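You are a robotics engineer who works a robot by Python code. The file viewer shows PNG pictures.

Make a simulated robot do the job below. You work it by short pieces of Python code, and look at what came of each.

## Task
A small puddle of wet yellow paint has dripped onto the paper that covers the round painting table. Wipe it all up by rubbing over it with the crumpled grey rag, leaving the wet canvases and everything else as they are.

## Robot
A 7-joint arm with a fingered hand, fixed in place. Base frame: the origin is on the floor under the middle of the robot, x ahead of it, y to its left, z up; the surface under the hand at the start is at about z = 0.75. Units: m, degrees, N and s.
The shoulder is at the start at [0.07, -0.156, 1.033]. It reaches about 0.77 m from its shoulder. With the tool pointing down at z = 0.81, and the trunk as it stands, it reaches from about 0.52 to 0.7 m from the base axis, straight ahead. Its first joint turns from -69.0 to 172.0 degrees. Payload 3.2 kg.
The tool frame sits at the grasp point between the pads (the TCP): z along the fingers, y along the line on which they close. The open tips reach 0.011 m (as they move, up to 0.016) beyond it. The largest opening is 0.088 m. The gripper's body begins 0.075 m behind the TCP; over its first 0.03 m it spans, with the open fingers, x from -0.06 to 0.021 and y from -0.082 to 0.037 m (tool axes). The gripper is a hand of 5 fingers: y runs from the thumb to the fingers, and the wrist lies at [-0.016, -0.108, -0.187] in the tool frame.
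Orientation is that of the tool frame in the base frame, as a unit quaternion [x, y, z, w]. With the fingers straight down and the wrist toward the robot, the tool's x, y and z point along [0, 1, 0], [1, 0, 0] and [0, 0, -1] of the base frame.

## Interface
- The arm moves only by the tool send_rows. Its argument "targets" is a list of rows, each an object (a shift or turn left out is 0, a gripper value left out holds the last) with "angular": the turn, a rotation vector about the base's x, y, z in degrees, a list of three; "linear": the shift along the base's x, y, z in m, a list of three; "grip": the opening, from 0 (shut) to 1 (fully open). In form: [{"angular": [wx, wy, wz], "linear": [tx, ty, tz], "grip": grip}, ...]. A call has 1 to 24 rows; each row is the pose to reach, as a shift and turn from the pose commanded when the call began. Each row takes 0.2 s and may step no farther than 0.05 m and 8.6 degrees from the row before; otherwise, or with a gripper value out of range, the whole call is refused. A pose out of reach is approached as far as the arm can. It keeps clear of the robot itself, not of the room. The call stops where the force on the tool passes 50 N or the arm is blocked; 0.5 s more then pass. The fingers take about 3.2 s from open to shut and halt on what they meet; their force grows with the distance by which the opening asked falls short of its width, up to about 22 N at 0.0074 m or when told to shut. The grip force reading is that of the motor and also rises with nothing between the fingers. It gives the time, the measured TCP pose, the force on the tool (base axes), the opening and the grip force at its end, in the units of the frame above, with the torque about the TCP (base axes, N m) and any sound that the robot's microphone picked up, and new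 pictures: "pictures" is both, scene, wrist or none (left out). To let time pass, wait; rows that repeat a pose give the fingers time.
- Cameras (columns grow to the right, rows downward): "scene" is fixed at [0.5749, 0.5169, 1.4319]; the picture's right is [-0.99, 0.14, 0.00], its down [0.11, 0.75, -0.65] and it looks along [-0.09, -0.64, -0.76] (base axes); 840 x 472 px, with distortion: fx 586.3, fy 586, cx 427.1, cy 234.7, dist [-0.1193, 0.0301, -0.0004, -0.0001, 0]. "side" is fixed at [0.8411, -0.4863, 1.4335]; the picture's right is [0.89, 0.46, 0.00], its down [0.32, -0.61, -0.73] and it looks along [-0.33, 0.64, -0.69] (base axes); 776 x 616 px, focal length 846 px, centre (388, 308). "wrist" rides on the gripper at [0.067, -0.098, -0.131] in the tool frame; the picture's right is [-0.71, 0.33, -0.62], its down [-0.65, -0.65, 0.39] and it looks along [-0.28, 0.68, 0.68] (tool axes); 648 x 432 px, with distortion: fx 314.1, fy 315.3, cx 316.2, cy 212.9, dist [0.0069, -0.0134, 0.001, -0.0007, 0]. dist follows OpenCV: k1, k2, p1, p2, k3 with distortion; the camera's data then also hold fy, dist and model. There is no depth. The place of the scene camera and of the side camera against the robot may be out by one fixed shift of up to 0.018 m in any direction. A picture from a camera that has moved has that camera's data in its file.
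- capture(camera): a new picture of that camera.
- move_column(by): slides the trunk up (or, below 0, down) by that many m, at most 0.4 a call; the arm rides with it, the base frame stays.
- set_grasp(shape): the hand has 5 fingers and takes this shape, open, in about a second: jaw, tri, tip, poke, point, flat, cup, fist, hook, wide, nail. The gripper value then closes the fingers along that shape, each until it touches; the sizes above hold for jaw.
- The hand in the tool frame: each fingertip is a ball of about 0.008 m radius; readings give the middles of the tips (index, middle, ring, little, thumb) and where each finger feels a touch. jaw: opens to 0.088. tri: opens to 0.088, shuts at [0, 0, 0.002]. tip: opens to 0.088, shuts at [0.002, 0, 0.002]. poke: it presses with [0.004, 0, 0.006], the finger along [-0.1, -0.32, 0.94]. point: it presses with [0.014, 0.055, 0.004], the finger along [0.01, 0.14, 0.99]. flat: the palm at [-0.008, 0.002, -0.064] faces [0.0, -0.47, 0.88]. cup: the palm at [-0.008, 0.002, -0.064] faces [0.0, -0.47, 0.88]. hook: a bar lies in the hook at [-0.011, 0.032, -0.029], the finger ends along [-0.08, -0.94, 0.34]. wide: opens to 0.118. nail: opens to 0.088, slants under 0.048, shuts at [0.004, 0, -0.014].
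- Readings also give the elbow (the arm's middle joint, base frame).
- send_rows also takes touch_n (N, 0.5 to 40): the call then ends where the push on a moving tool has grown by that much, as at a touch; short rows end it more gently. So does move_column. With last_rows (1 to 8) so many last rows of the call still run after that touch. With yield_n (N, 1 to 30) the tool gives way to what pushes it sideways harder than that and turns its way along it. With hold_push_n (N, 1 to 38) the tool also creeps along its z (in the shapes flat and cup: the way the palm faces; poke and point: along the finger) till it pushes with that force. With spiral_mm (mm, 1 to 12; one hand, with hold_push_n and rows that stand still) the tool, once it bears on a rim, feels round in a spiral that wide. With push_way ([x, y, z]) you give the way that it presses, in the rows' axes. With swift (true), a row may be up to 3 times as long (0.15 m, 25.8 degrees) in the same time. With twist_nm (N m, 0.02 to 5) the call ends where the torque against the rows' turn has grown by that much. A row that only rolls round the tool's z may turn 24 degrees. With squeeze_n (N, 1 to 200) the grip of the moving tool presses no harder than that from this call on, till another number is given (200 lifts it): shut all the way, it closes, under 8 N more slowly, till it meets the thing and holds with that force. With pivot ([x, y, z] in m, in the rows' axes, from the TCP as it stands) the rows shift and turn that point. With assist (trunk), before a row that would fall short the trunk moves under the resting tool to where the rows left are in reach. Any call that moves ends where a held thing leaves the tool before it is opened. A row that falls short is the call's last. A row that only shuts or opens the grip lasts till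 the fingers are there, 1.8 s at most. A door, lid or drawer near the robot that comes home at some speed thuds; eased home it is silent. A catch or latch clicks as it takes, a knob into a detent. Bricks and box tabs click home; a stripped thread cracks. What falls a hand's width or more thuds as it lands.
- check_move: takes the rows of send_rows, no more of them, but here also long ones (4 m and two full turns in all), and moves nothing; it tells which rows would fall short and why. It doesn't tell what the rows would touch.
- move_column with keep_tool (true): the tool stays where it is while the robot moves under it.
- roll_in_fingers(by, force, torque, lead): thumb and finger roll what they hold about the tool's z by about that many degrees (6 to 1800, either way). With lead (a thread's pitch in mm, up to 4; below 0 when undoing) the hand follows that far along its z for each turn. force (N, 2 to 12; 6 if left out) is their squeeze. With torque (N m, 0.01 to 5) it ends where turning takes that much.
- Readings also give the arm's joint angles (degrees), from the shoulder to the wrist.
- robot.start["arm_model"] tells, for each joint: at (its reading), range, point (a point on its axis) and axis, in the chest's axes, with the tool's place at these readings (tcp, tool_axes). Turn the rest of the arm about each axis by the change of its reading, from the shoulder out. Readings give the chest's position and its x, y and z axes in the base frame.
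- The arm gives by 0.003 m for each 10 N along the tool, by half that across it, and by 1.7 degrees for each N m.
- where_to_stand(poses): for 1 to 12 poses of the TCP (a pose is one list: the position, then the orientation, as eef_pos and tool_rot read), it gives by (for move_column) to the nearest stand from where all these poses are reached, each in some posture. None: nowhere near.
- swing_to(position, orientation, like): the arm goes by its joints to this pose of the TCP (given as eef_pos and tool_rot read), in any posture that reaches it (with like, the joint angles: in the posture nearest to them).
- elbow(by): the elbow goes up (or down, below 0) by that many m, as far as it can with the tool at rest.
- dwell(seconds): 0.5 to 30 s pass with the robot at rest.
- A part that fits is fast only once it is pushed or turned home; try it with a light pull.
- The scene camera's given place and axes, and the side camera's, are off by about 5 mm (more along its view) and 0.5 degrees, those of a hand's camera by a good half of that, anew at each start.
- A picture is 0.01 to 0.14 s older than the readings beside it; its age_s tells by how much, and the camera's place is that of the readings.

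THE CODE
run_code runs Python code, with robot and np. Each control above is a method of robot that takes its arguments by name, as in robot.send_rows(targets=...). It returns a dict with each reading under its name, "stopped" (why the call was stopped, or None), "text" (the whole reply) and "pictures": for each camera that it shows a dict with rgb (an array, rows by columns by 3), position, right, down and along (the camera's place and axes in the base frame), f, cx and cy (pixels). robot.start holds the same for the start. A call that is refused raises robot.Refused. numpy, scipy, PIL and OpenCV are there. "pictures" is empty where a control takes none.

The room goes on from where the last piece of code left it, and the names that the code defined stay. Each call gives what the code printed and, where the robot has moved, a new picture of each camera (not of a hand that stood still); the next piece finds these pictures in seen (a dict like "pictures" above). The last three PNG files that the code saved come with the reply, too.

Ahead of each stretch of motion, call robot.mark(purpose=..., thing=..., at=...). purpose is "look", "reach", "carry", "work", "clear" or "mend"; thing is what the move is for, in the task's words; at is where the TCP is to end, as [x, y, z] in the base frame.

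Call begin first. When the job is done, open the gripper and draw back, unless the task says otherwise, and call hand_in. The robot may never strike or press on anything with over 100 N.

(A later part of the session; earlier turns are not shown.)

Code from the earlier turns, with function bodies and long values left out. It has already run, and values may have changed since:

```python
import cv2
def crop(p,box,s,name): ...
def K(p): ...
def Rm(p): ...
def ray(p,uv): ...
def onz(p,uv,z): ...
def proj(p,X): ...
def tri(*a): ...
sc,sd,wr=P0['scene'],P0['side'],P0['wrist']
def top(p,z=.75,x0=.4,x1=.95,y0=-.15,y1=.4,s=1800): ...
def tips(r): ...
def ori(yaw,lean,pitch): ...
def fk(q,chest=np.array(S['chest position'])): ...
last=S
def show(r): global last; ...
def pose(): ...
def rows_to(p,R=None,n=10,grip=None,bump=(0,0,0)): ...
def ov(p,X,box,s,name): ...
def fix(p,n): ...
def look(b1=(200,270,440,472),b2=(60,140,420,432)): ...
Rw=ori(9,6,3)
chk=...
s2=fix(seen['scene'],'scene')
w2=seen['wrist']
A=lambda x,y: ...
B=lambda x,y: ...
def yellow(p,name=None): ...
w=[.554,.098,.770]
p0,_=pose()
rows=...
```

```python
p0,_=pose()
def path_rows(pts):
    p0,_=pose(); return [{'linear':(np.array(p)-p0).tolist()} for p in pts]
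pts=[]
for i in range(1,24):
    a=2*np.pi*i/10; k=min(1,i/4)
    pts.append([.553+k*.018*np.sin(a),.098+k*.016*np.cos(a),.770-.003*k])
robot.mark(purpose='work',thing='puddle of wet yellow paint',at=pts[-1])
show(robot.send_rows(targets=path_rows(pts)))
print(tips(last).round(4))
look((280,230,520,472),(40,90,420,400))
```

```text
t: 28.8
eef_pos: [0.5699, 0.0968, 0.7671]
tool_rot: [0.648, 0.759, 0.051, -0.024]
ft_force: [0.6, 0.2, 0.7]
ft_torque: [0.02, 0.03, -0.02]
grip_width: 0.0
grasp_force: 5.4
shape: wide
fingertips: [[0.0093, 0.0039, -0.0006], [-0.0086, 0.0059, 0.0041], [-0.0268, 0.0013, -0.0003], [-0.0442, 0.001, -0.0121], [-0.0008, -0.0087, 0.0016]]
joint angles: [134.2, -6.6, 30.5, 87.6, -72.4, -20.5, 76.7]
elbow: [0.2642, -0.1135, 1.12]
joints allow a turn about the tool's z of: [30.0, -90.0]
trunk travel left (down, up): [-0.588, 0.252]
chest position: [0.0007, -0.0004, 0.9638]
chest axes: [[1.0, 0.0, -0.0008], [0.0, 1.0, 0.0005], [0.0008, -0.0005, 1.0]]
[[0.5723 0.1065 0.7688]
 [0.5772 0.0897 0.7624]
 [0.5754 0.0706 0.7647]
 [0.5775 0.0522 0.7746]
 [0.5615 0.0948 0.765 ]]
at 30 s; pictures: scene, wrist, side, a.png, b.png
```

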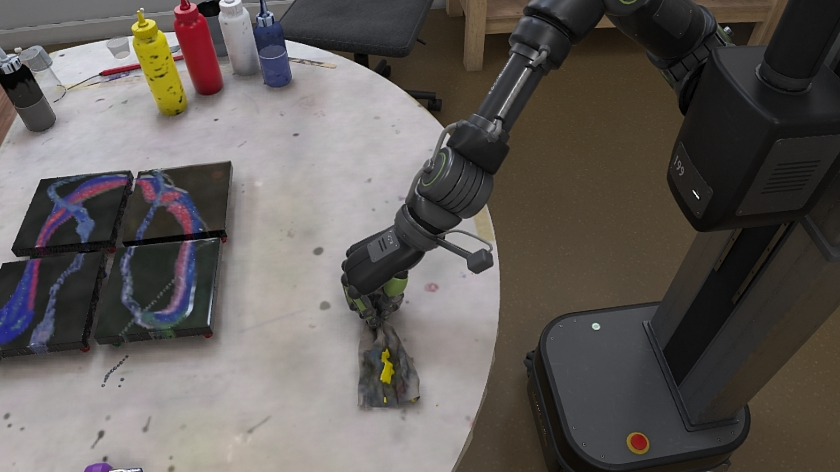

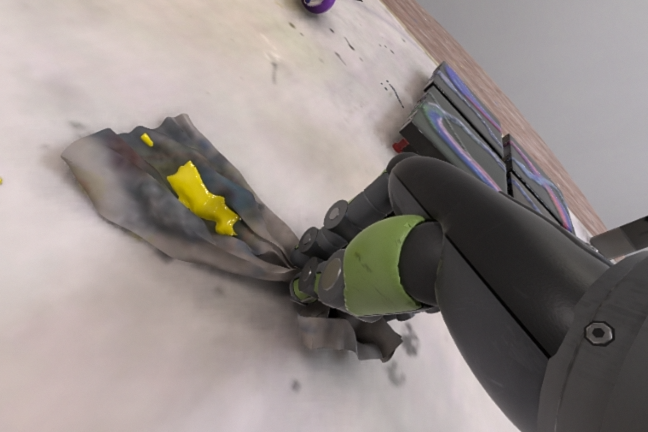

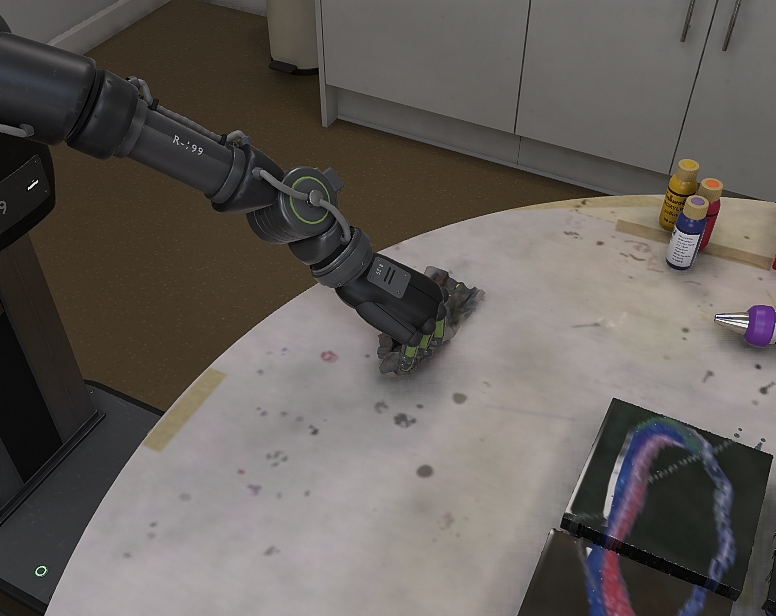

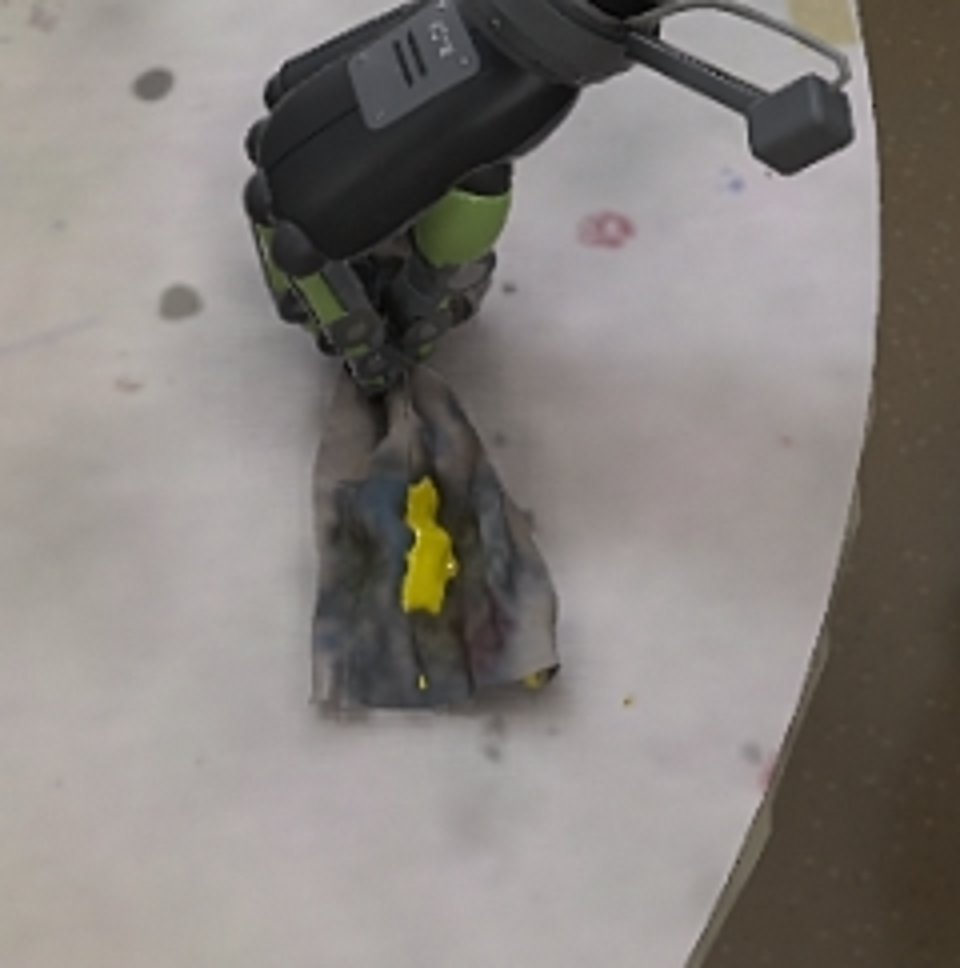

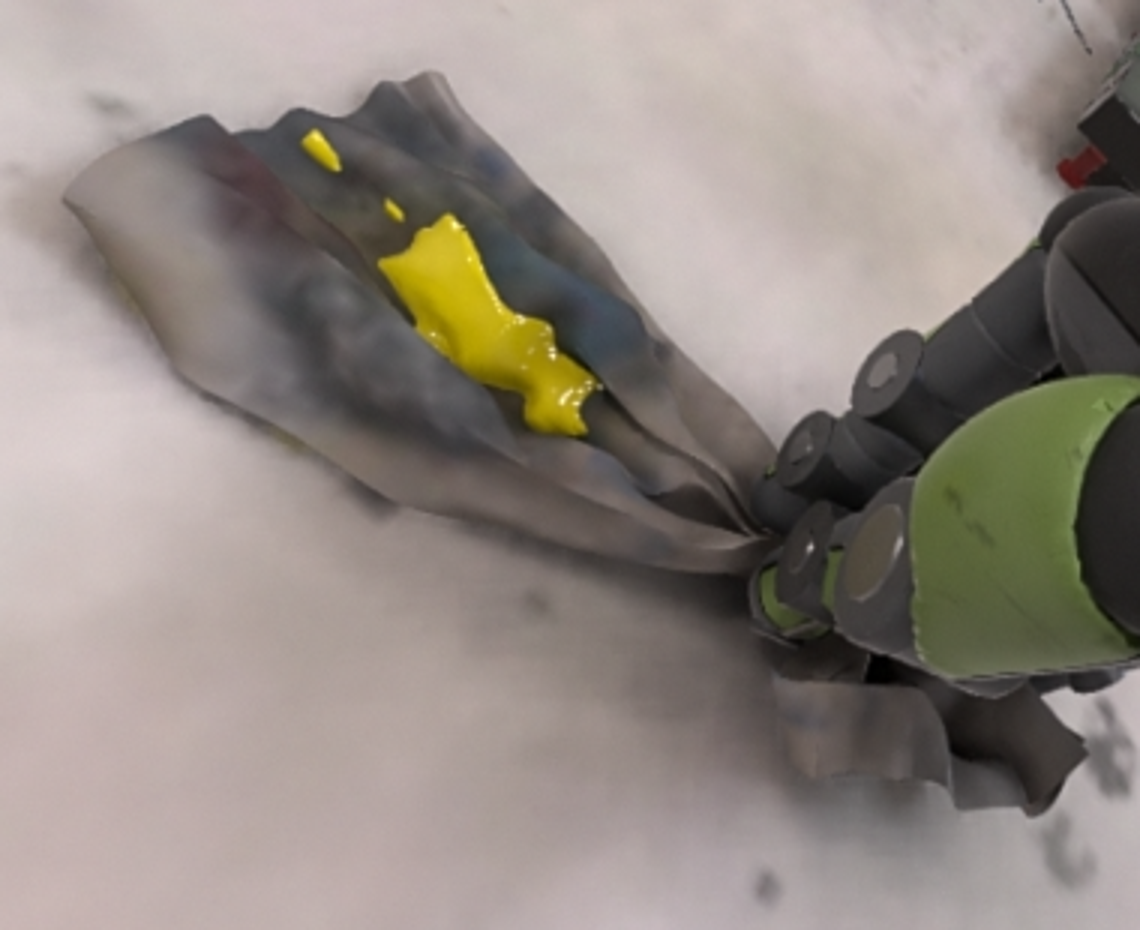

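```python
s2=fix(seen['scene'],'scene');w2=seen['wrist']
B=lambda x,y:(40+x/3-.33,90+y/3-.33)
print('drop',onz(s2,A(628,701),.751),onz(w2,(0,181),.751),'corner',onz(s2,A(533,681),.751))
print(tri((s2,A(422,682)),(w2,B(320,148))),tri((s2,A(422,485)),(w2,B(570,415))))
pts=[]
for i in range(24,48):
    a=2*np.pi*i/10; k=min(1,(i-23)/8)
    pts.append([.553-.006*k+.016*np.sin(a),.098+.008*k+.013*np.cos(a),.7665])
robot.mark(purpose='work',thing='puddle of wet yellow paint',at=pts[-1])
show(robot.send_rows(targets=path_rows(pts)))
look((280,230,520,472),(0,90,420,400))
```

```text
drop [0.5065961  0.22185196 0.751     ] [0.50423794 0.22187007 0.751     ] corner [0.53431394 0.21133347 0.751     ]
(array([0.5669, 0.2099, 0.7553]), [array([-0.001 ,  0.0007, -0.0003]), array([ 0.001 , -0.0007,  0.0003])]) (array([0.5603, 0.144 , 0.7575]), [array([-0.001 ,  0.0011, -0.0006]), array([ 0.001 , -0.0011,  0.0006])])
t: 35.6
eef_pos: [0.5324, 0.0995, 0.7658]
tool_rot: [0.649, 0.759, 0.052, -0.023]
ft_force: [-0.2, -0.2, -0.5]
ft_torque: [0.03, -0.01, -0.05]
grip_width: 0.0
grasp_force: 5.7
shape: wide
fingertips: [[0.0093, 0.0039, -0.0006], [-0.0086, 0.0059, 0.0041], [-0.0268, 0.0013, -0.0003], [-0.0442, 0.001, -0.0121], [-0.0008, -0.0087, 0.0016]]
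joint angles: [142.6, -11.2, 28.7, 97.9, -77.5, -15.8, 90.5]
elbow: [0.2373, -0.0926, 1.1377]
joints allow a turn about the tool's z of: [10.0, -20.0]
trunk travel left (down, up): [-0.588, 0.252]
chest position: [0.0007, -0.0003, 0.9633]
chest axes: [[1.0, 0.0, -0.0008], [0.0, 1.0, 0.0004], [0.0008, -0.0004, 1.0]]
at 36 s; pictures: scene, wrist, side, a.png, b.png
```

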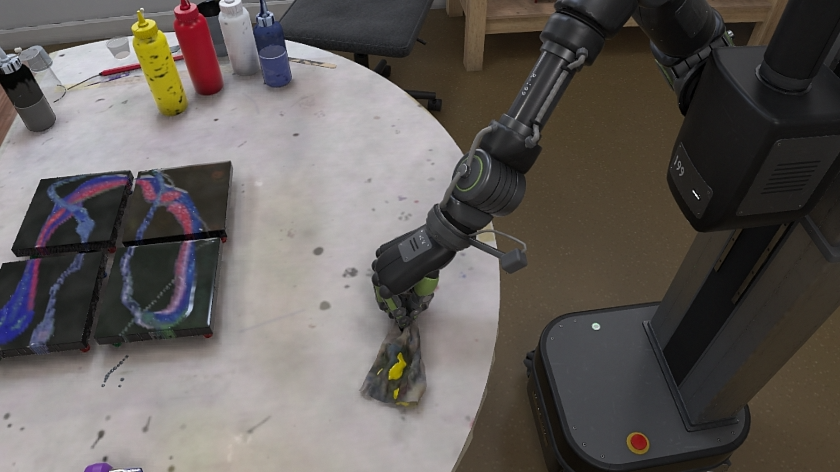

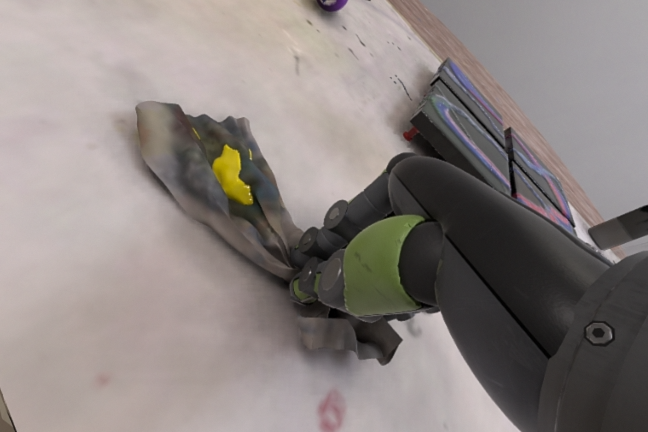

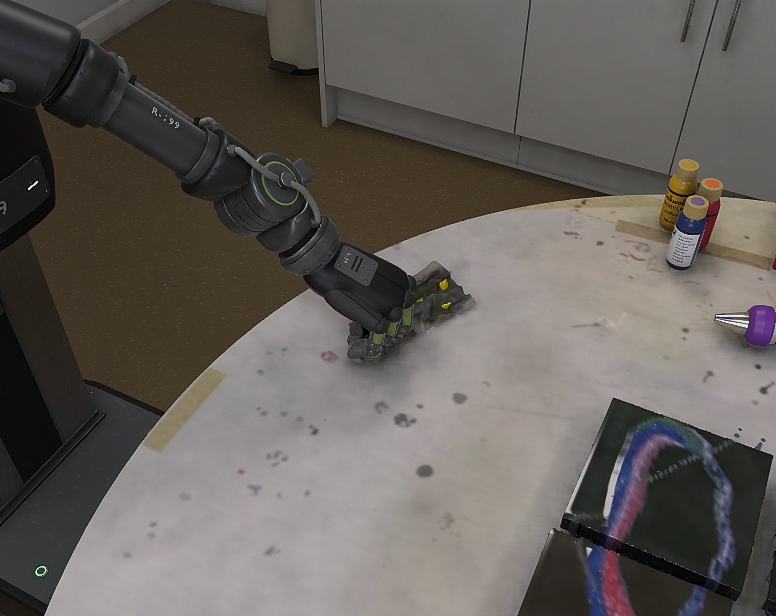

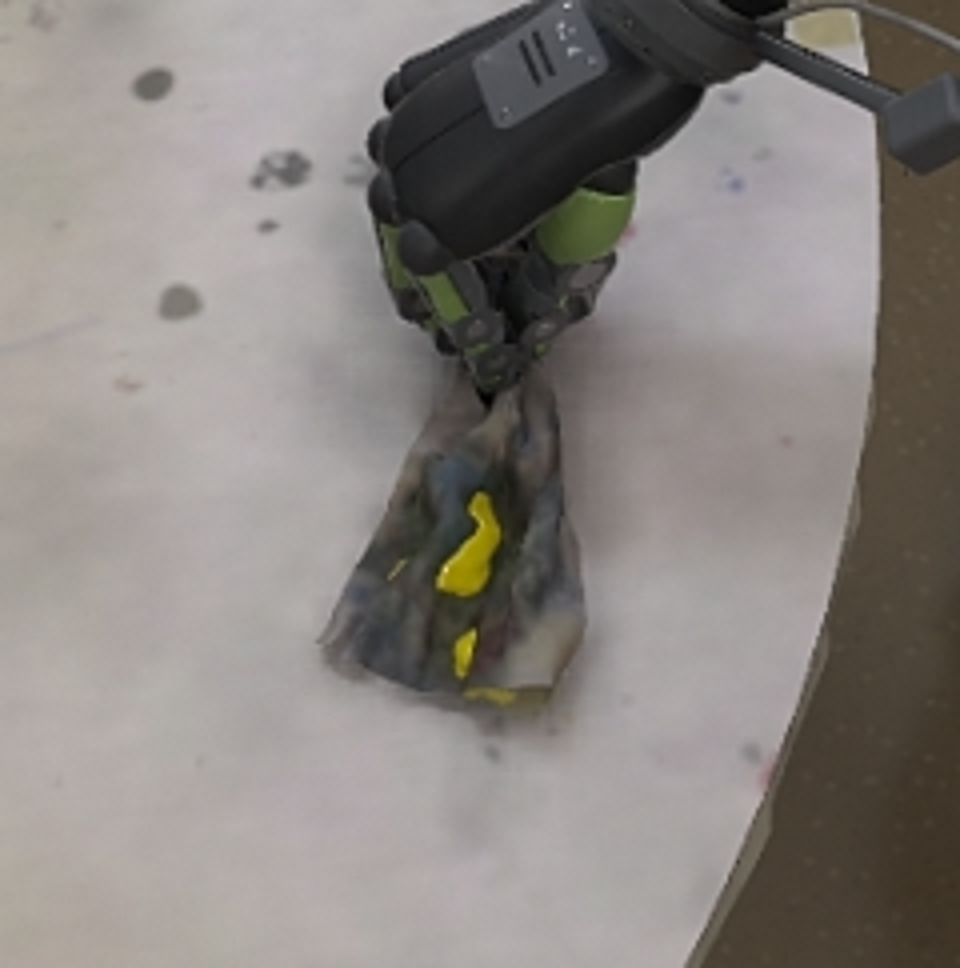

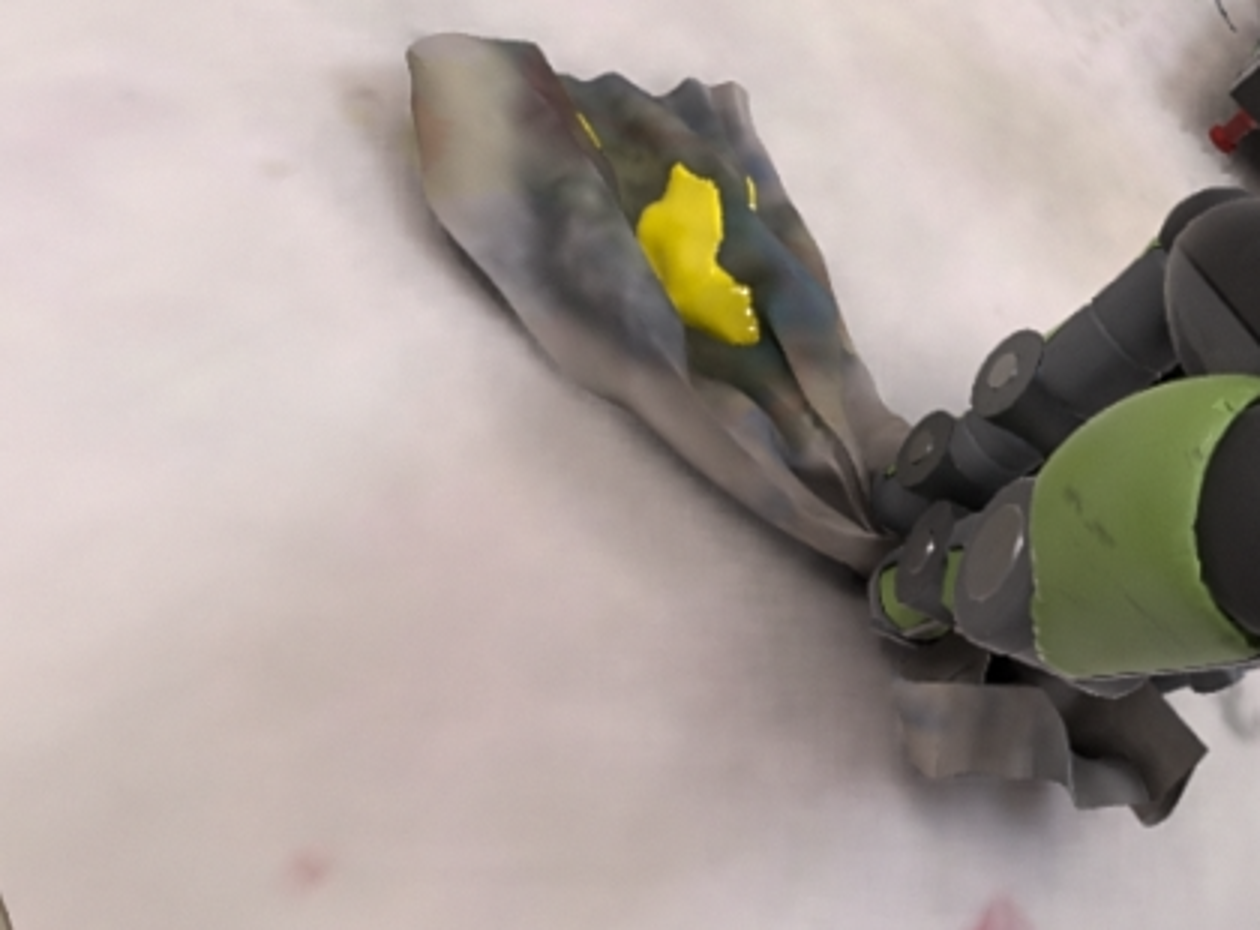

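```python
pts=[]
for i in range(48,72):
    a=2*np.pi*i/10; k=min(1,(i-47)/8)
    pts.append([.547+(.016+.006*k)*np.sin(a),.106+.014*k+.013*np.cos(a),.767])
robot.mark(purpose='work',thing='puddle of wet yellow paint',at=pts[-1])
show(robot.send_rows(targets=path_rows(pts)))
def look2(P,b1=(280,230,520,472),b2=(0,60,420,400)):
    crop(P['scene'],b1,4,'a.png');crop(P['wrist'],b2,3,'b.png')
look((280,230,520,472),(0,90,420,400))
```

```text
t: 41.5
eef_pos: [0.5577, 0.1292, 0.7653]
tool_rot: [0.649, 0.759, 0.051, -0.024]
ft_force: [-0.5, 0.6, 0.4]
ft_torque: [0.01, -0.03, 0.02]
grip_width: 0.0
grasp_force: 5.6
shape: wide
fingertips: [[0.0093, 0.0039, -0.0006], [-0.0086, 0.0059, 0.0041], [-0.0268, 0.0013, -0.0003], [-0.0442, 0.001, -0.0121], [-0.0008, -0.0087, 0.0016]]
joint angles: [132.5, -9.2, 34.8, 85.3, -75.4, -24.9, 81.1]
elbow: [0.2613, -0.0995, 1.1101]
joints allow a turn about the tool's z of: [20.0, -90.0]
trunk travel left (down, up): [-0.588, 0.252]
chest position: [0.0007, -0.0009, 0.9617]
chest axes: [[1.0, 0.0, -0.0009], [0.0, 1.0, 0.0002], [0.0009, -0.0002, 1.0]]
at 42 s; pictures: scene, wrist, side, a.png, b.png
```

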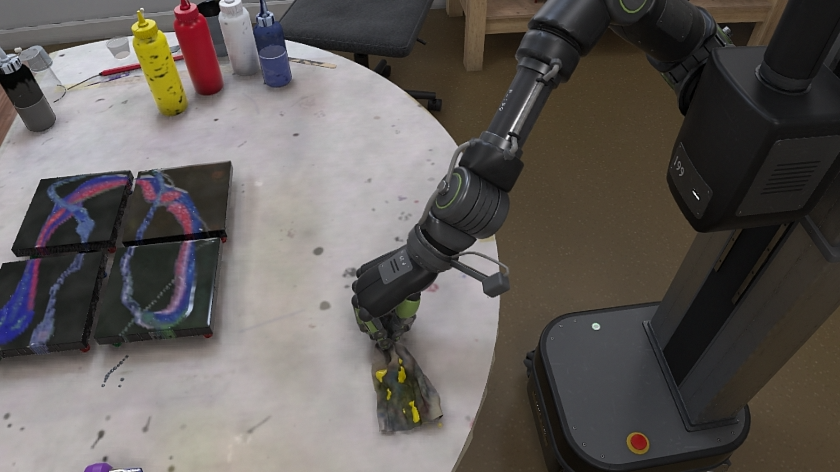

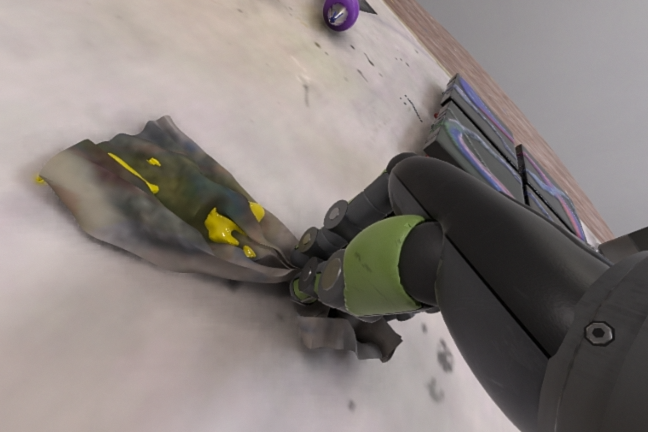

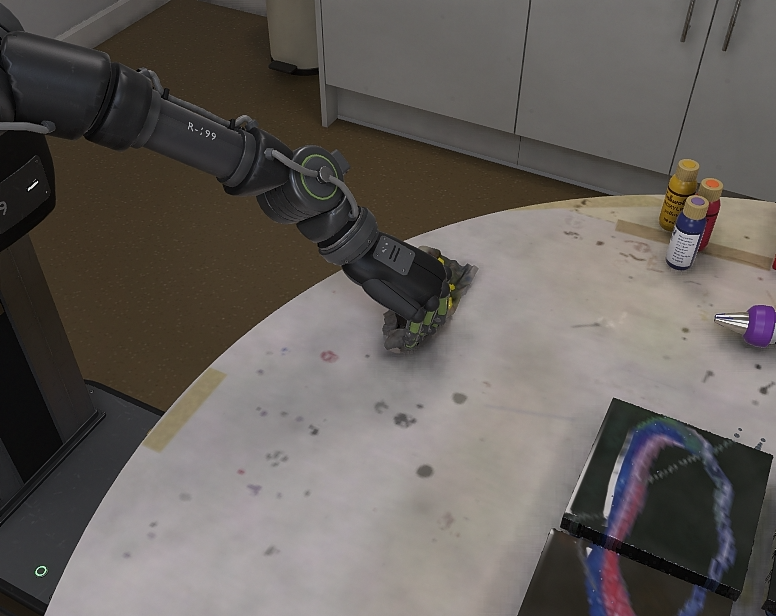

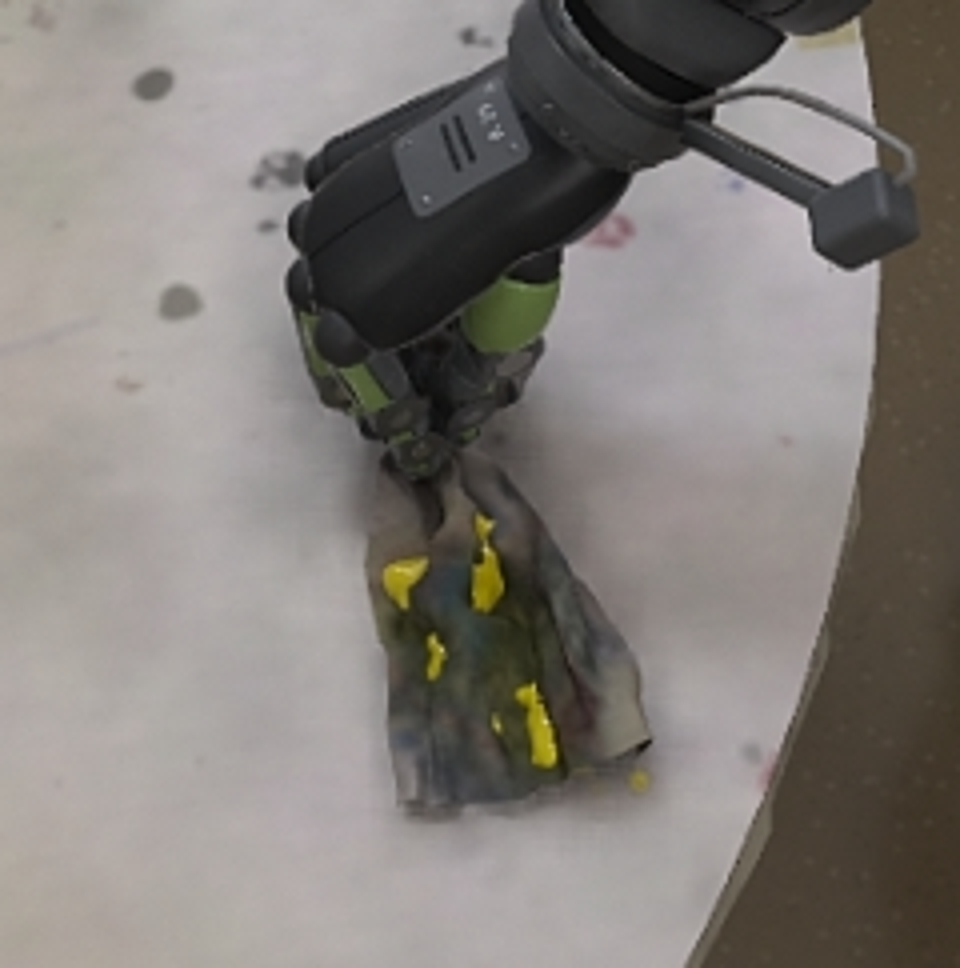

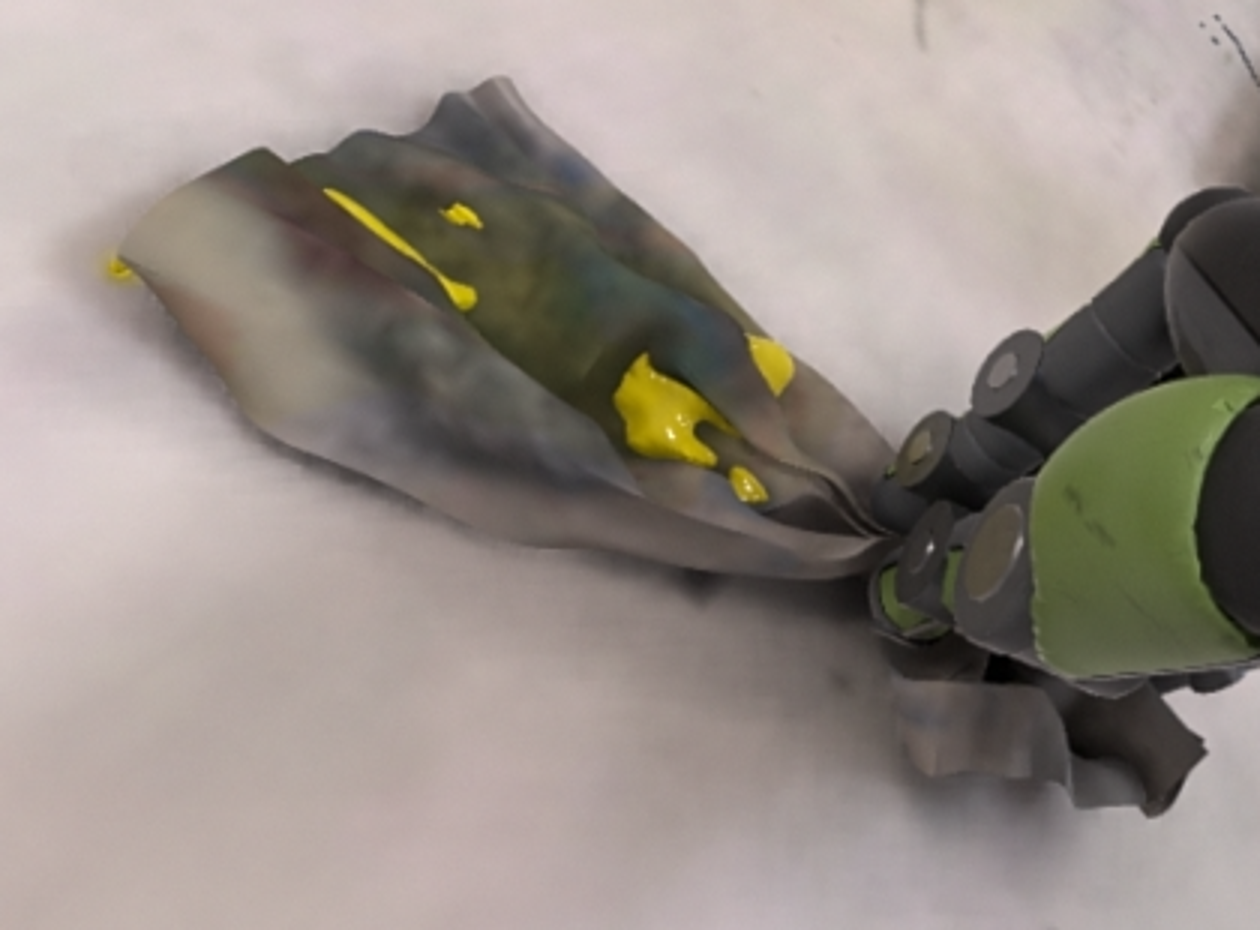

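```python
s2=fix(seen['scene'],'scene');print('bead',onz(s2,A(640,780),.751))
pts=[[.5577,.129,.770],[.557,.129,.783],[.555,.132,.800],[.551,.140,.816],[.546,.151,.827],[.542,.160,.832],[.540,.165,.833]]
robot.mark(purpose='work',thing='puddle of wet yellow paint',at=pts[-1])
print(robot.check_move(targets=path_rows(pts+[[.53,.165,.767]]))['text'])
show(robot.send_rows(targets=path_rows(pts)))
look((280,230,520,472),(0,90,420,432))
crop(robot.capture(camera='side')['pictures']['side'],(320,200,510,350),6,'c.png')
```

```text
bead [0.50682895 0.24729786 0.751     ]
every row is in reach
fingertips at the last pose, as now bent (base frame): [[0.534, 0.176, 0.77], [0.539, 0.159, 0.764], [0.537, 0.14, 0.766], [0.54, 0.122, 0.777], [0.523, 0.164, 0.766]]
t: 43.8
eef_pos: [0.5395, 0.1672, 0.8343]
tool_rot: [0.649, 0.759, 0.05, -0.023]
ft_force: [-1.0, 1.1, -0.2]
ft_torque: [-0.01, -0.03, 0.01]
grip_width: 0.0
grasp_force: 5.5
shape: wide
fingertips: [[0.0093, 0.0039, -0.0006], [-0.0086, 0.0059, 0.0041], [-0.0268, 0.0013, -0.0003], [-0.0442, 0.001, -0.0121], [-0.0008, -0.0087, 0.0016]]
joint angles: [137.9, -8.5, 44.1, 82.4, -66.3, -35.6, 72.9]
elbow: [0.2487, -0.1011, 1.1296]
joints allow a turn about the tool's z of: [10.0, -90.0]
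trunk travel left (down, up): [-0.588, 0.252]
chest position: [0.0006, -0.0007, 0.9617]
chest axes: [[1.0, 0.0, -0.0008], [0.0, 1.0, 0.0], [0.0008, 0.0, 1.0]]
at 45 s; pictures: scene, wrist, side, a.png, b.png, c.png
```

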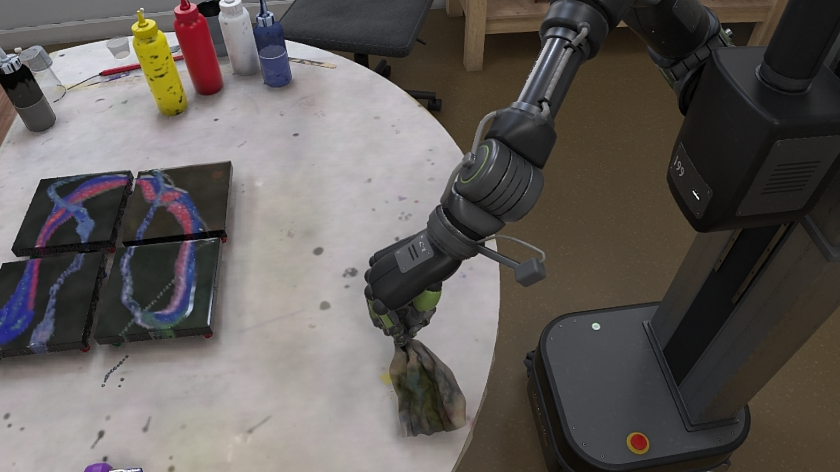

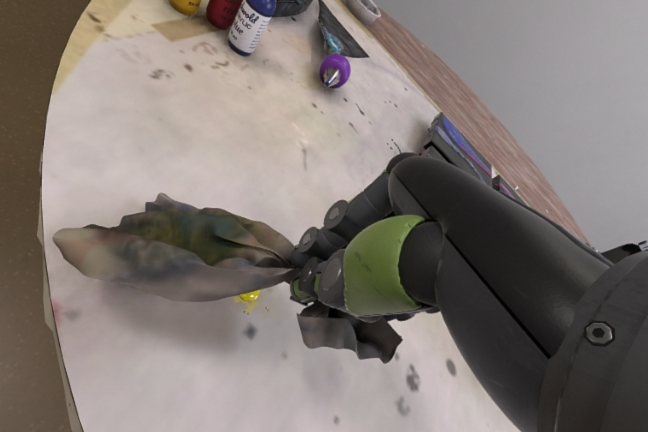

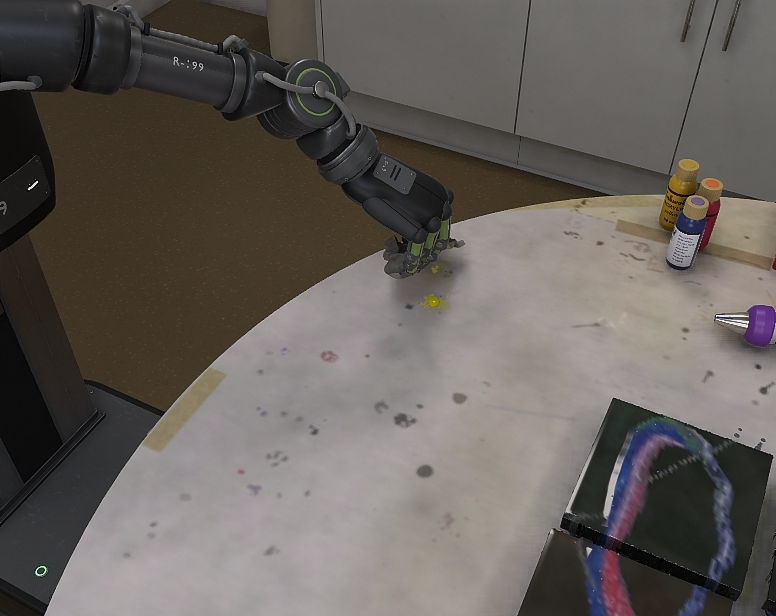

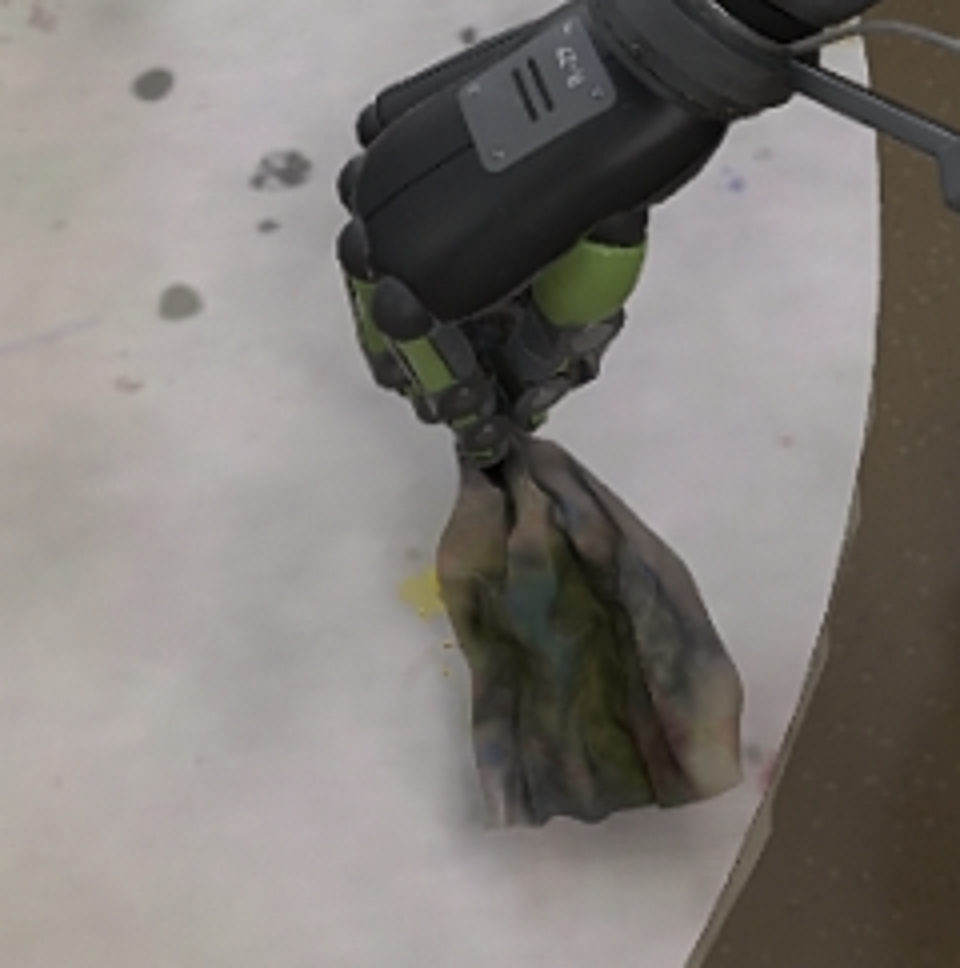

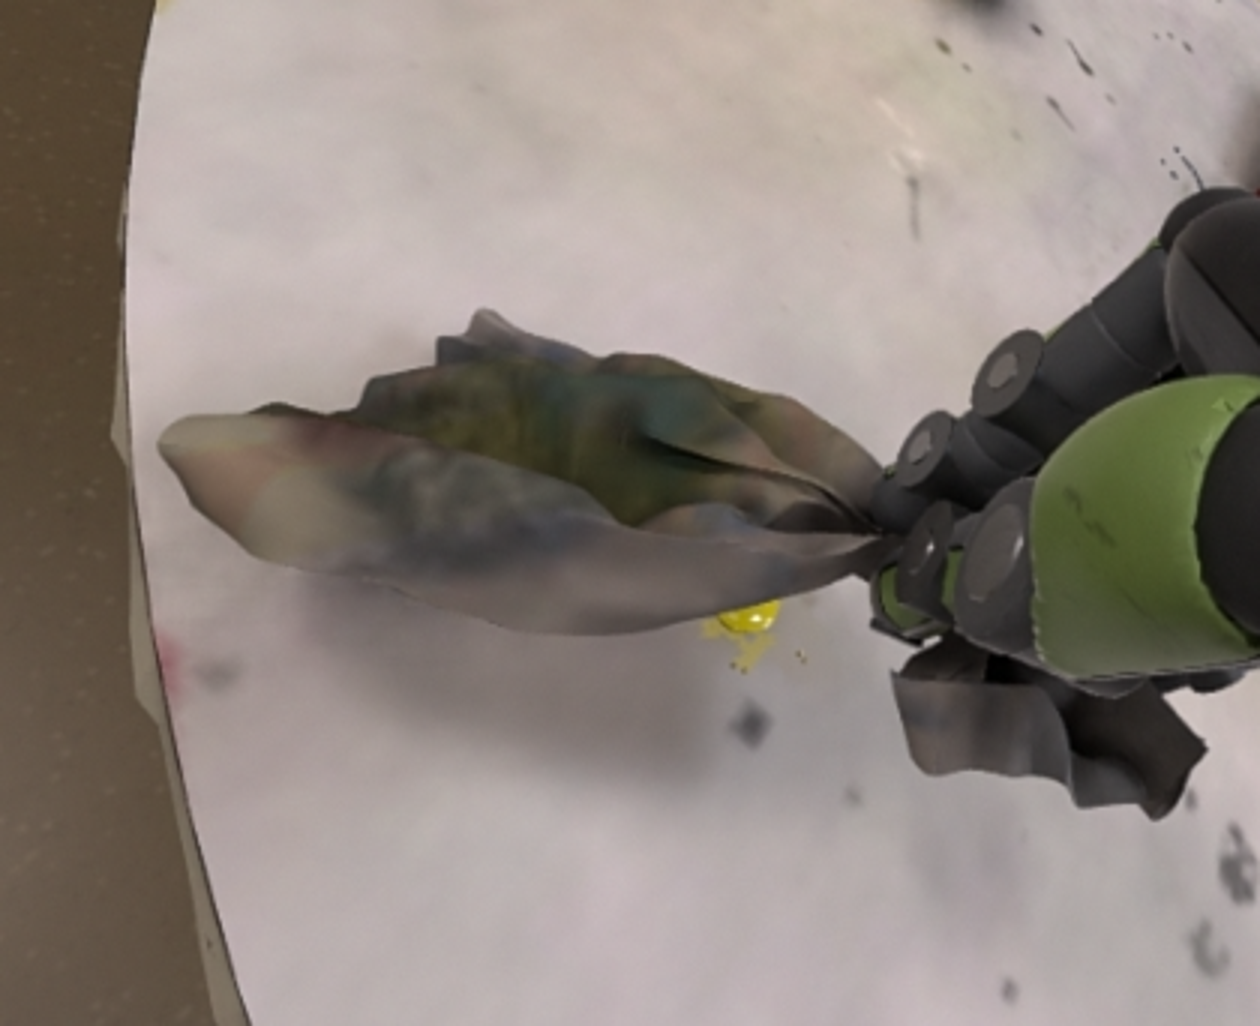

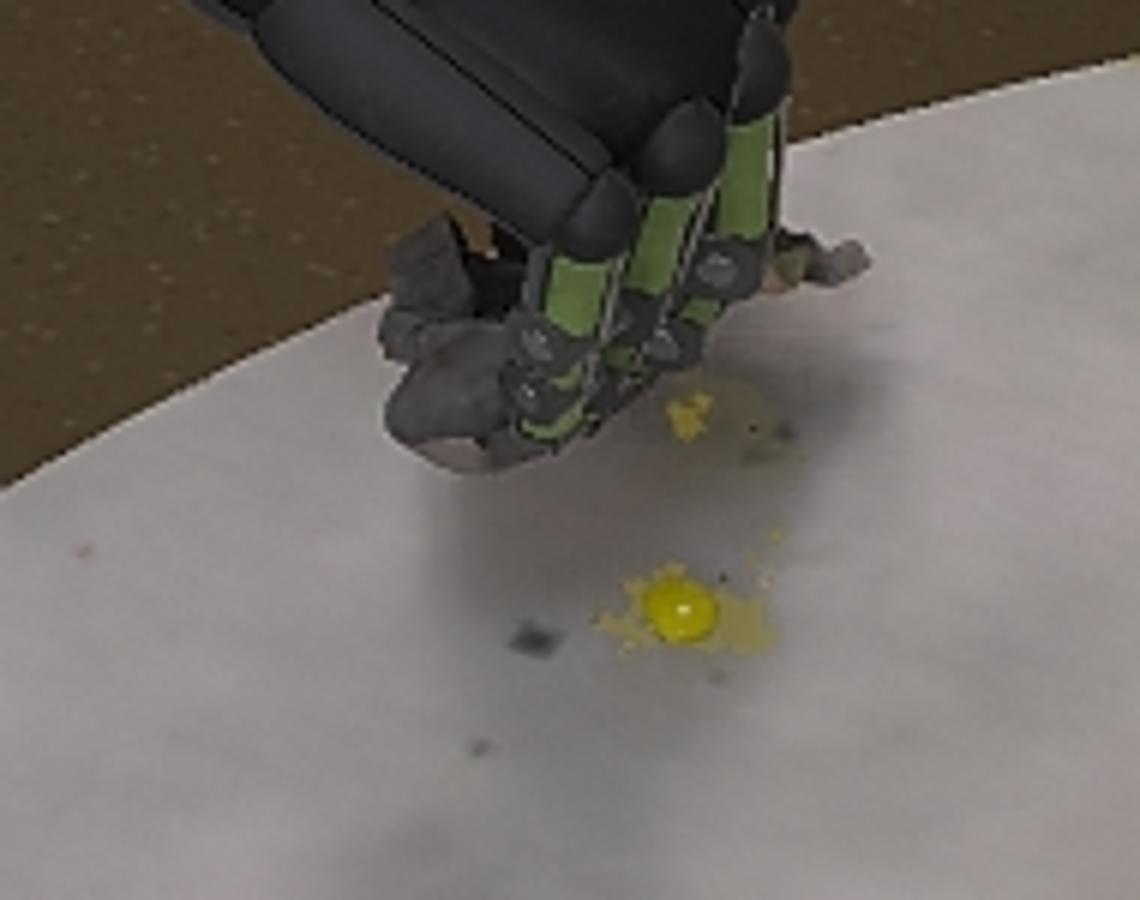

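```python
d2=fix(seen['side'],'side');C=lambda x,y:(320+x/6-.42,200+y/6-.42)
for u in [(682,610),(688,415),(770,450),(775,538),(600,620),(770,635)]: print(onz(d2,C(*u),.751).round(3))
pts=[[.539,.166,.826],[.538,.165,.810],[.537,.162,.793],[.536,.158,.778],[.535,.154,.769]]
for i in range(1,20):
    a=2*np.pi*i/9; k=min(1,i/3)
    pts.append([.537+k*.014*np.sin(a),.148+.008*np.cos(a),.767])
robot.mark(purpose='work',thing='puddle of wet yellow paint',at=pts[-1])
show(robot.send_rows(targets=path_rows(pts)))
look((280,230,520,472),(0,90,420,432))
```

```text
[0.551 0.179 0.751]
[0.527 0.232 0.751]
[0.546 0.23  0.751]
[0.558 0.207 0.751]
[0.538 0.169 0.751]
[0.569 0.181 0.751]
t: 50.5
eef_pos: [0.5479, 0.1541, 0.7693]
tool_rot: [0.649, 0.759, 0.052, -0.024]
ft_force: [-0.2, 1.0, 0.1]
ft_torque: [-0.01, 0.01, -0.01]
grip_width: 0.0
grasp_force: 4.9
shape: wide
fingertips: [[0.0093, 0.0039, -0.0006], [-0.0086, 0.0059, 0.0041], [-0.0268, 0.0013, -0.0003], [-0.0442, 0.001, -0.0121], [-0.0008, -0.0087, 0.0016]]
joint angles: [132.9, -12.4, 36.8, 83.9, -74.5, -26.9, 83.1]
elbow: [0.2636, -0.0884, 1.1073]
joints allow a turn about the tool's z of: [10.0, -90.0]
trunk travel left (down, up): [-0.588, 0.252]
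chest position: [0.0006, -0.0008, 0.9617]
chest axes: [[1.0, 0.0, -0.0008], [0.0, 1.0, 0.0001], [0.0008, -0.0001, 1.0]]
at 51 s; pictures: scene, wrist, side, a.png, b.png
```

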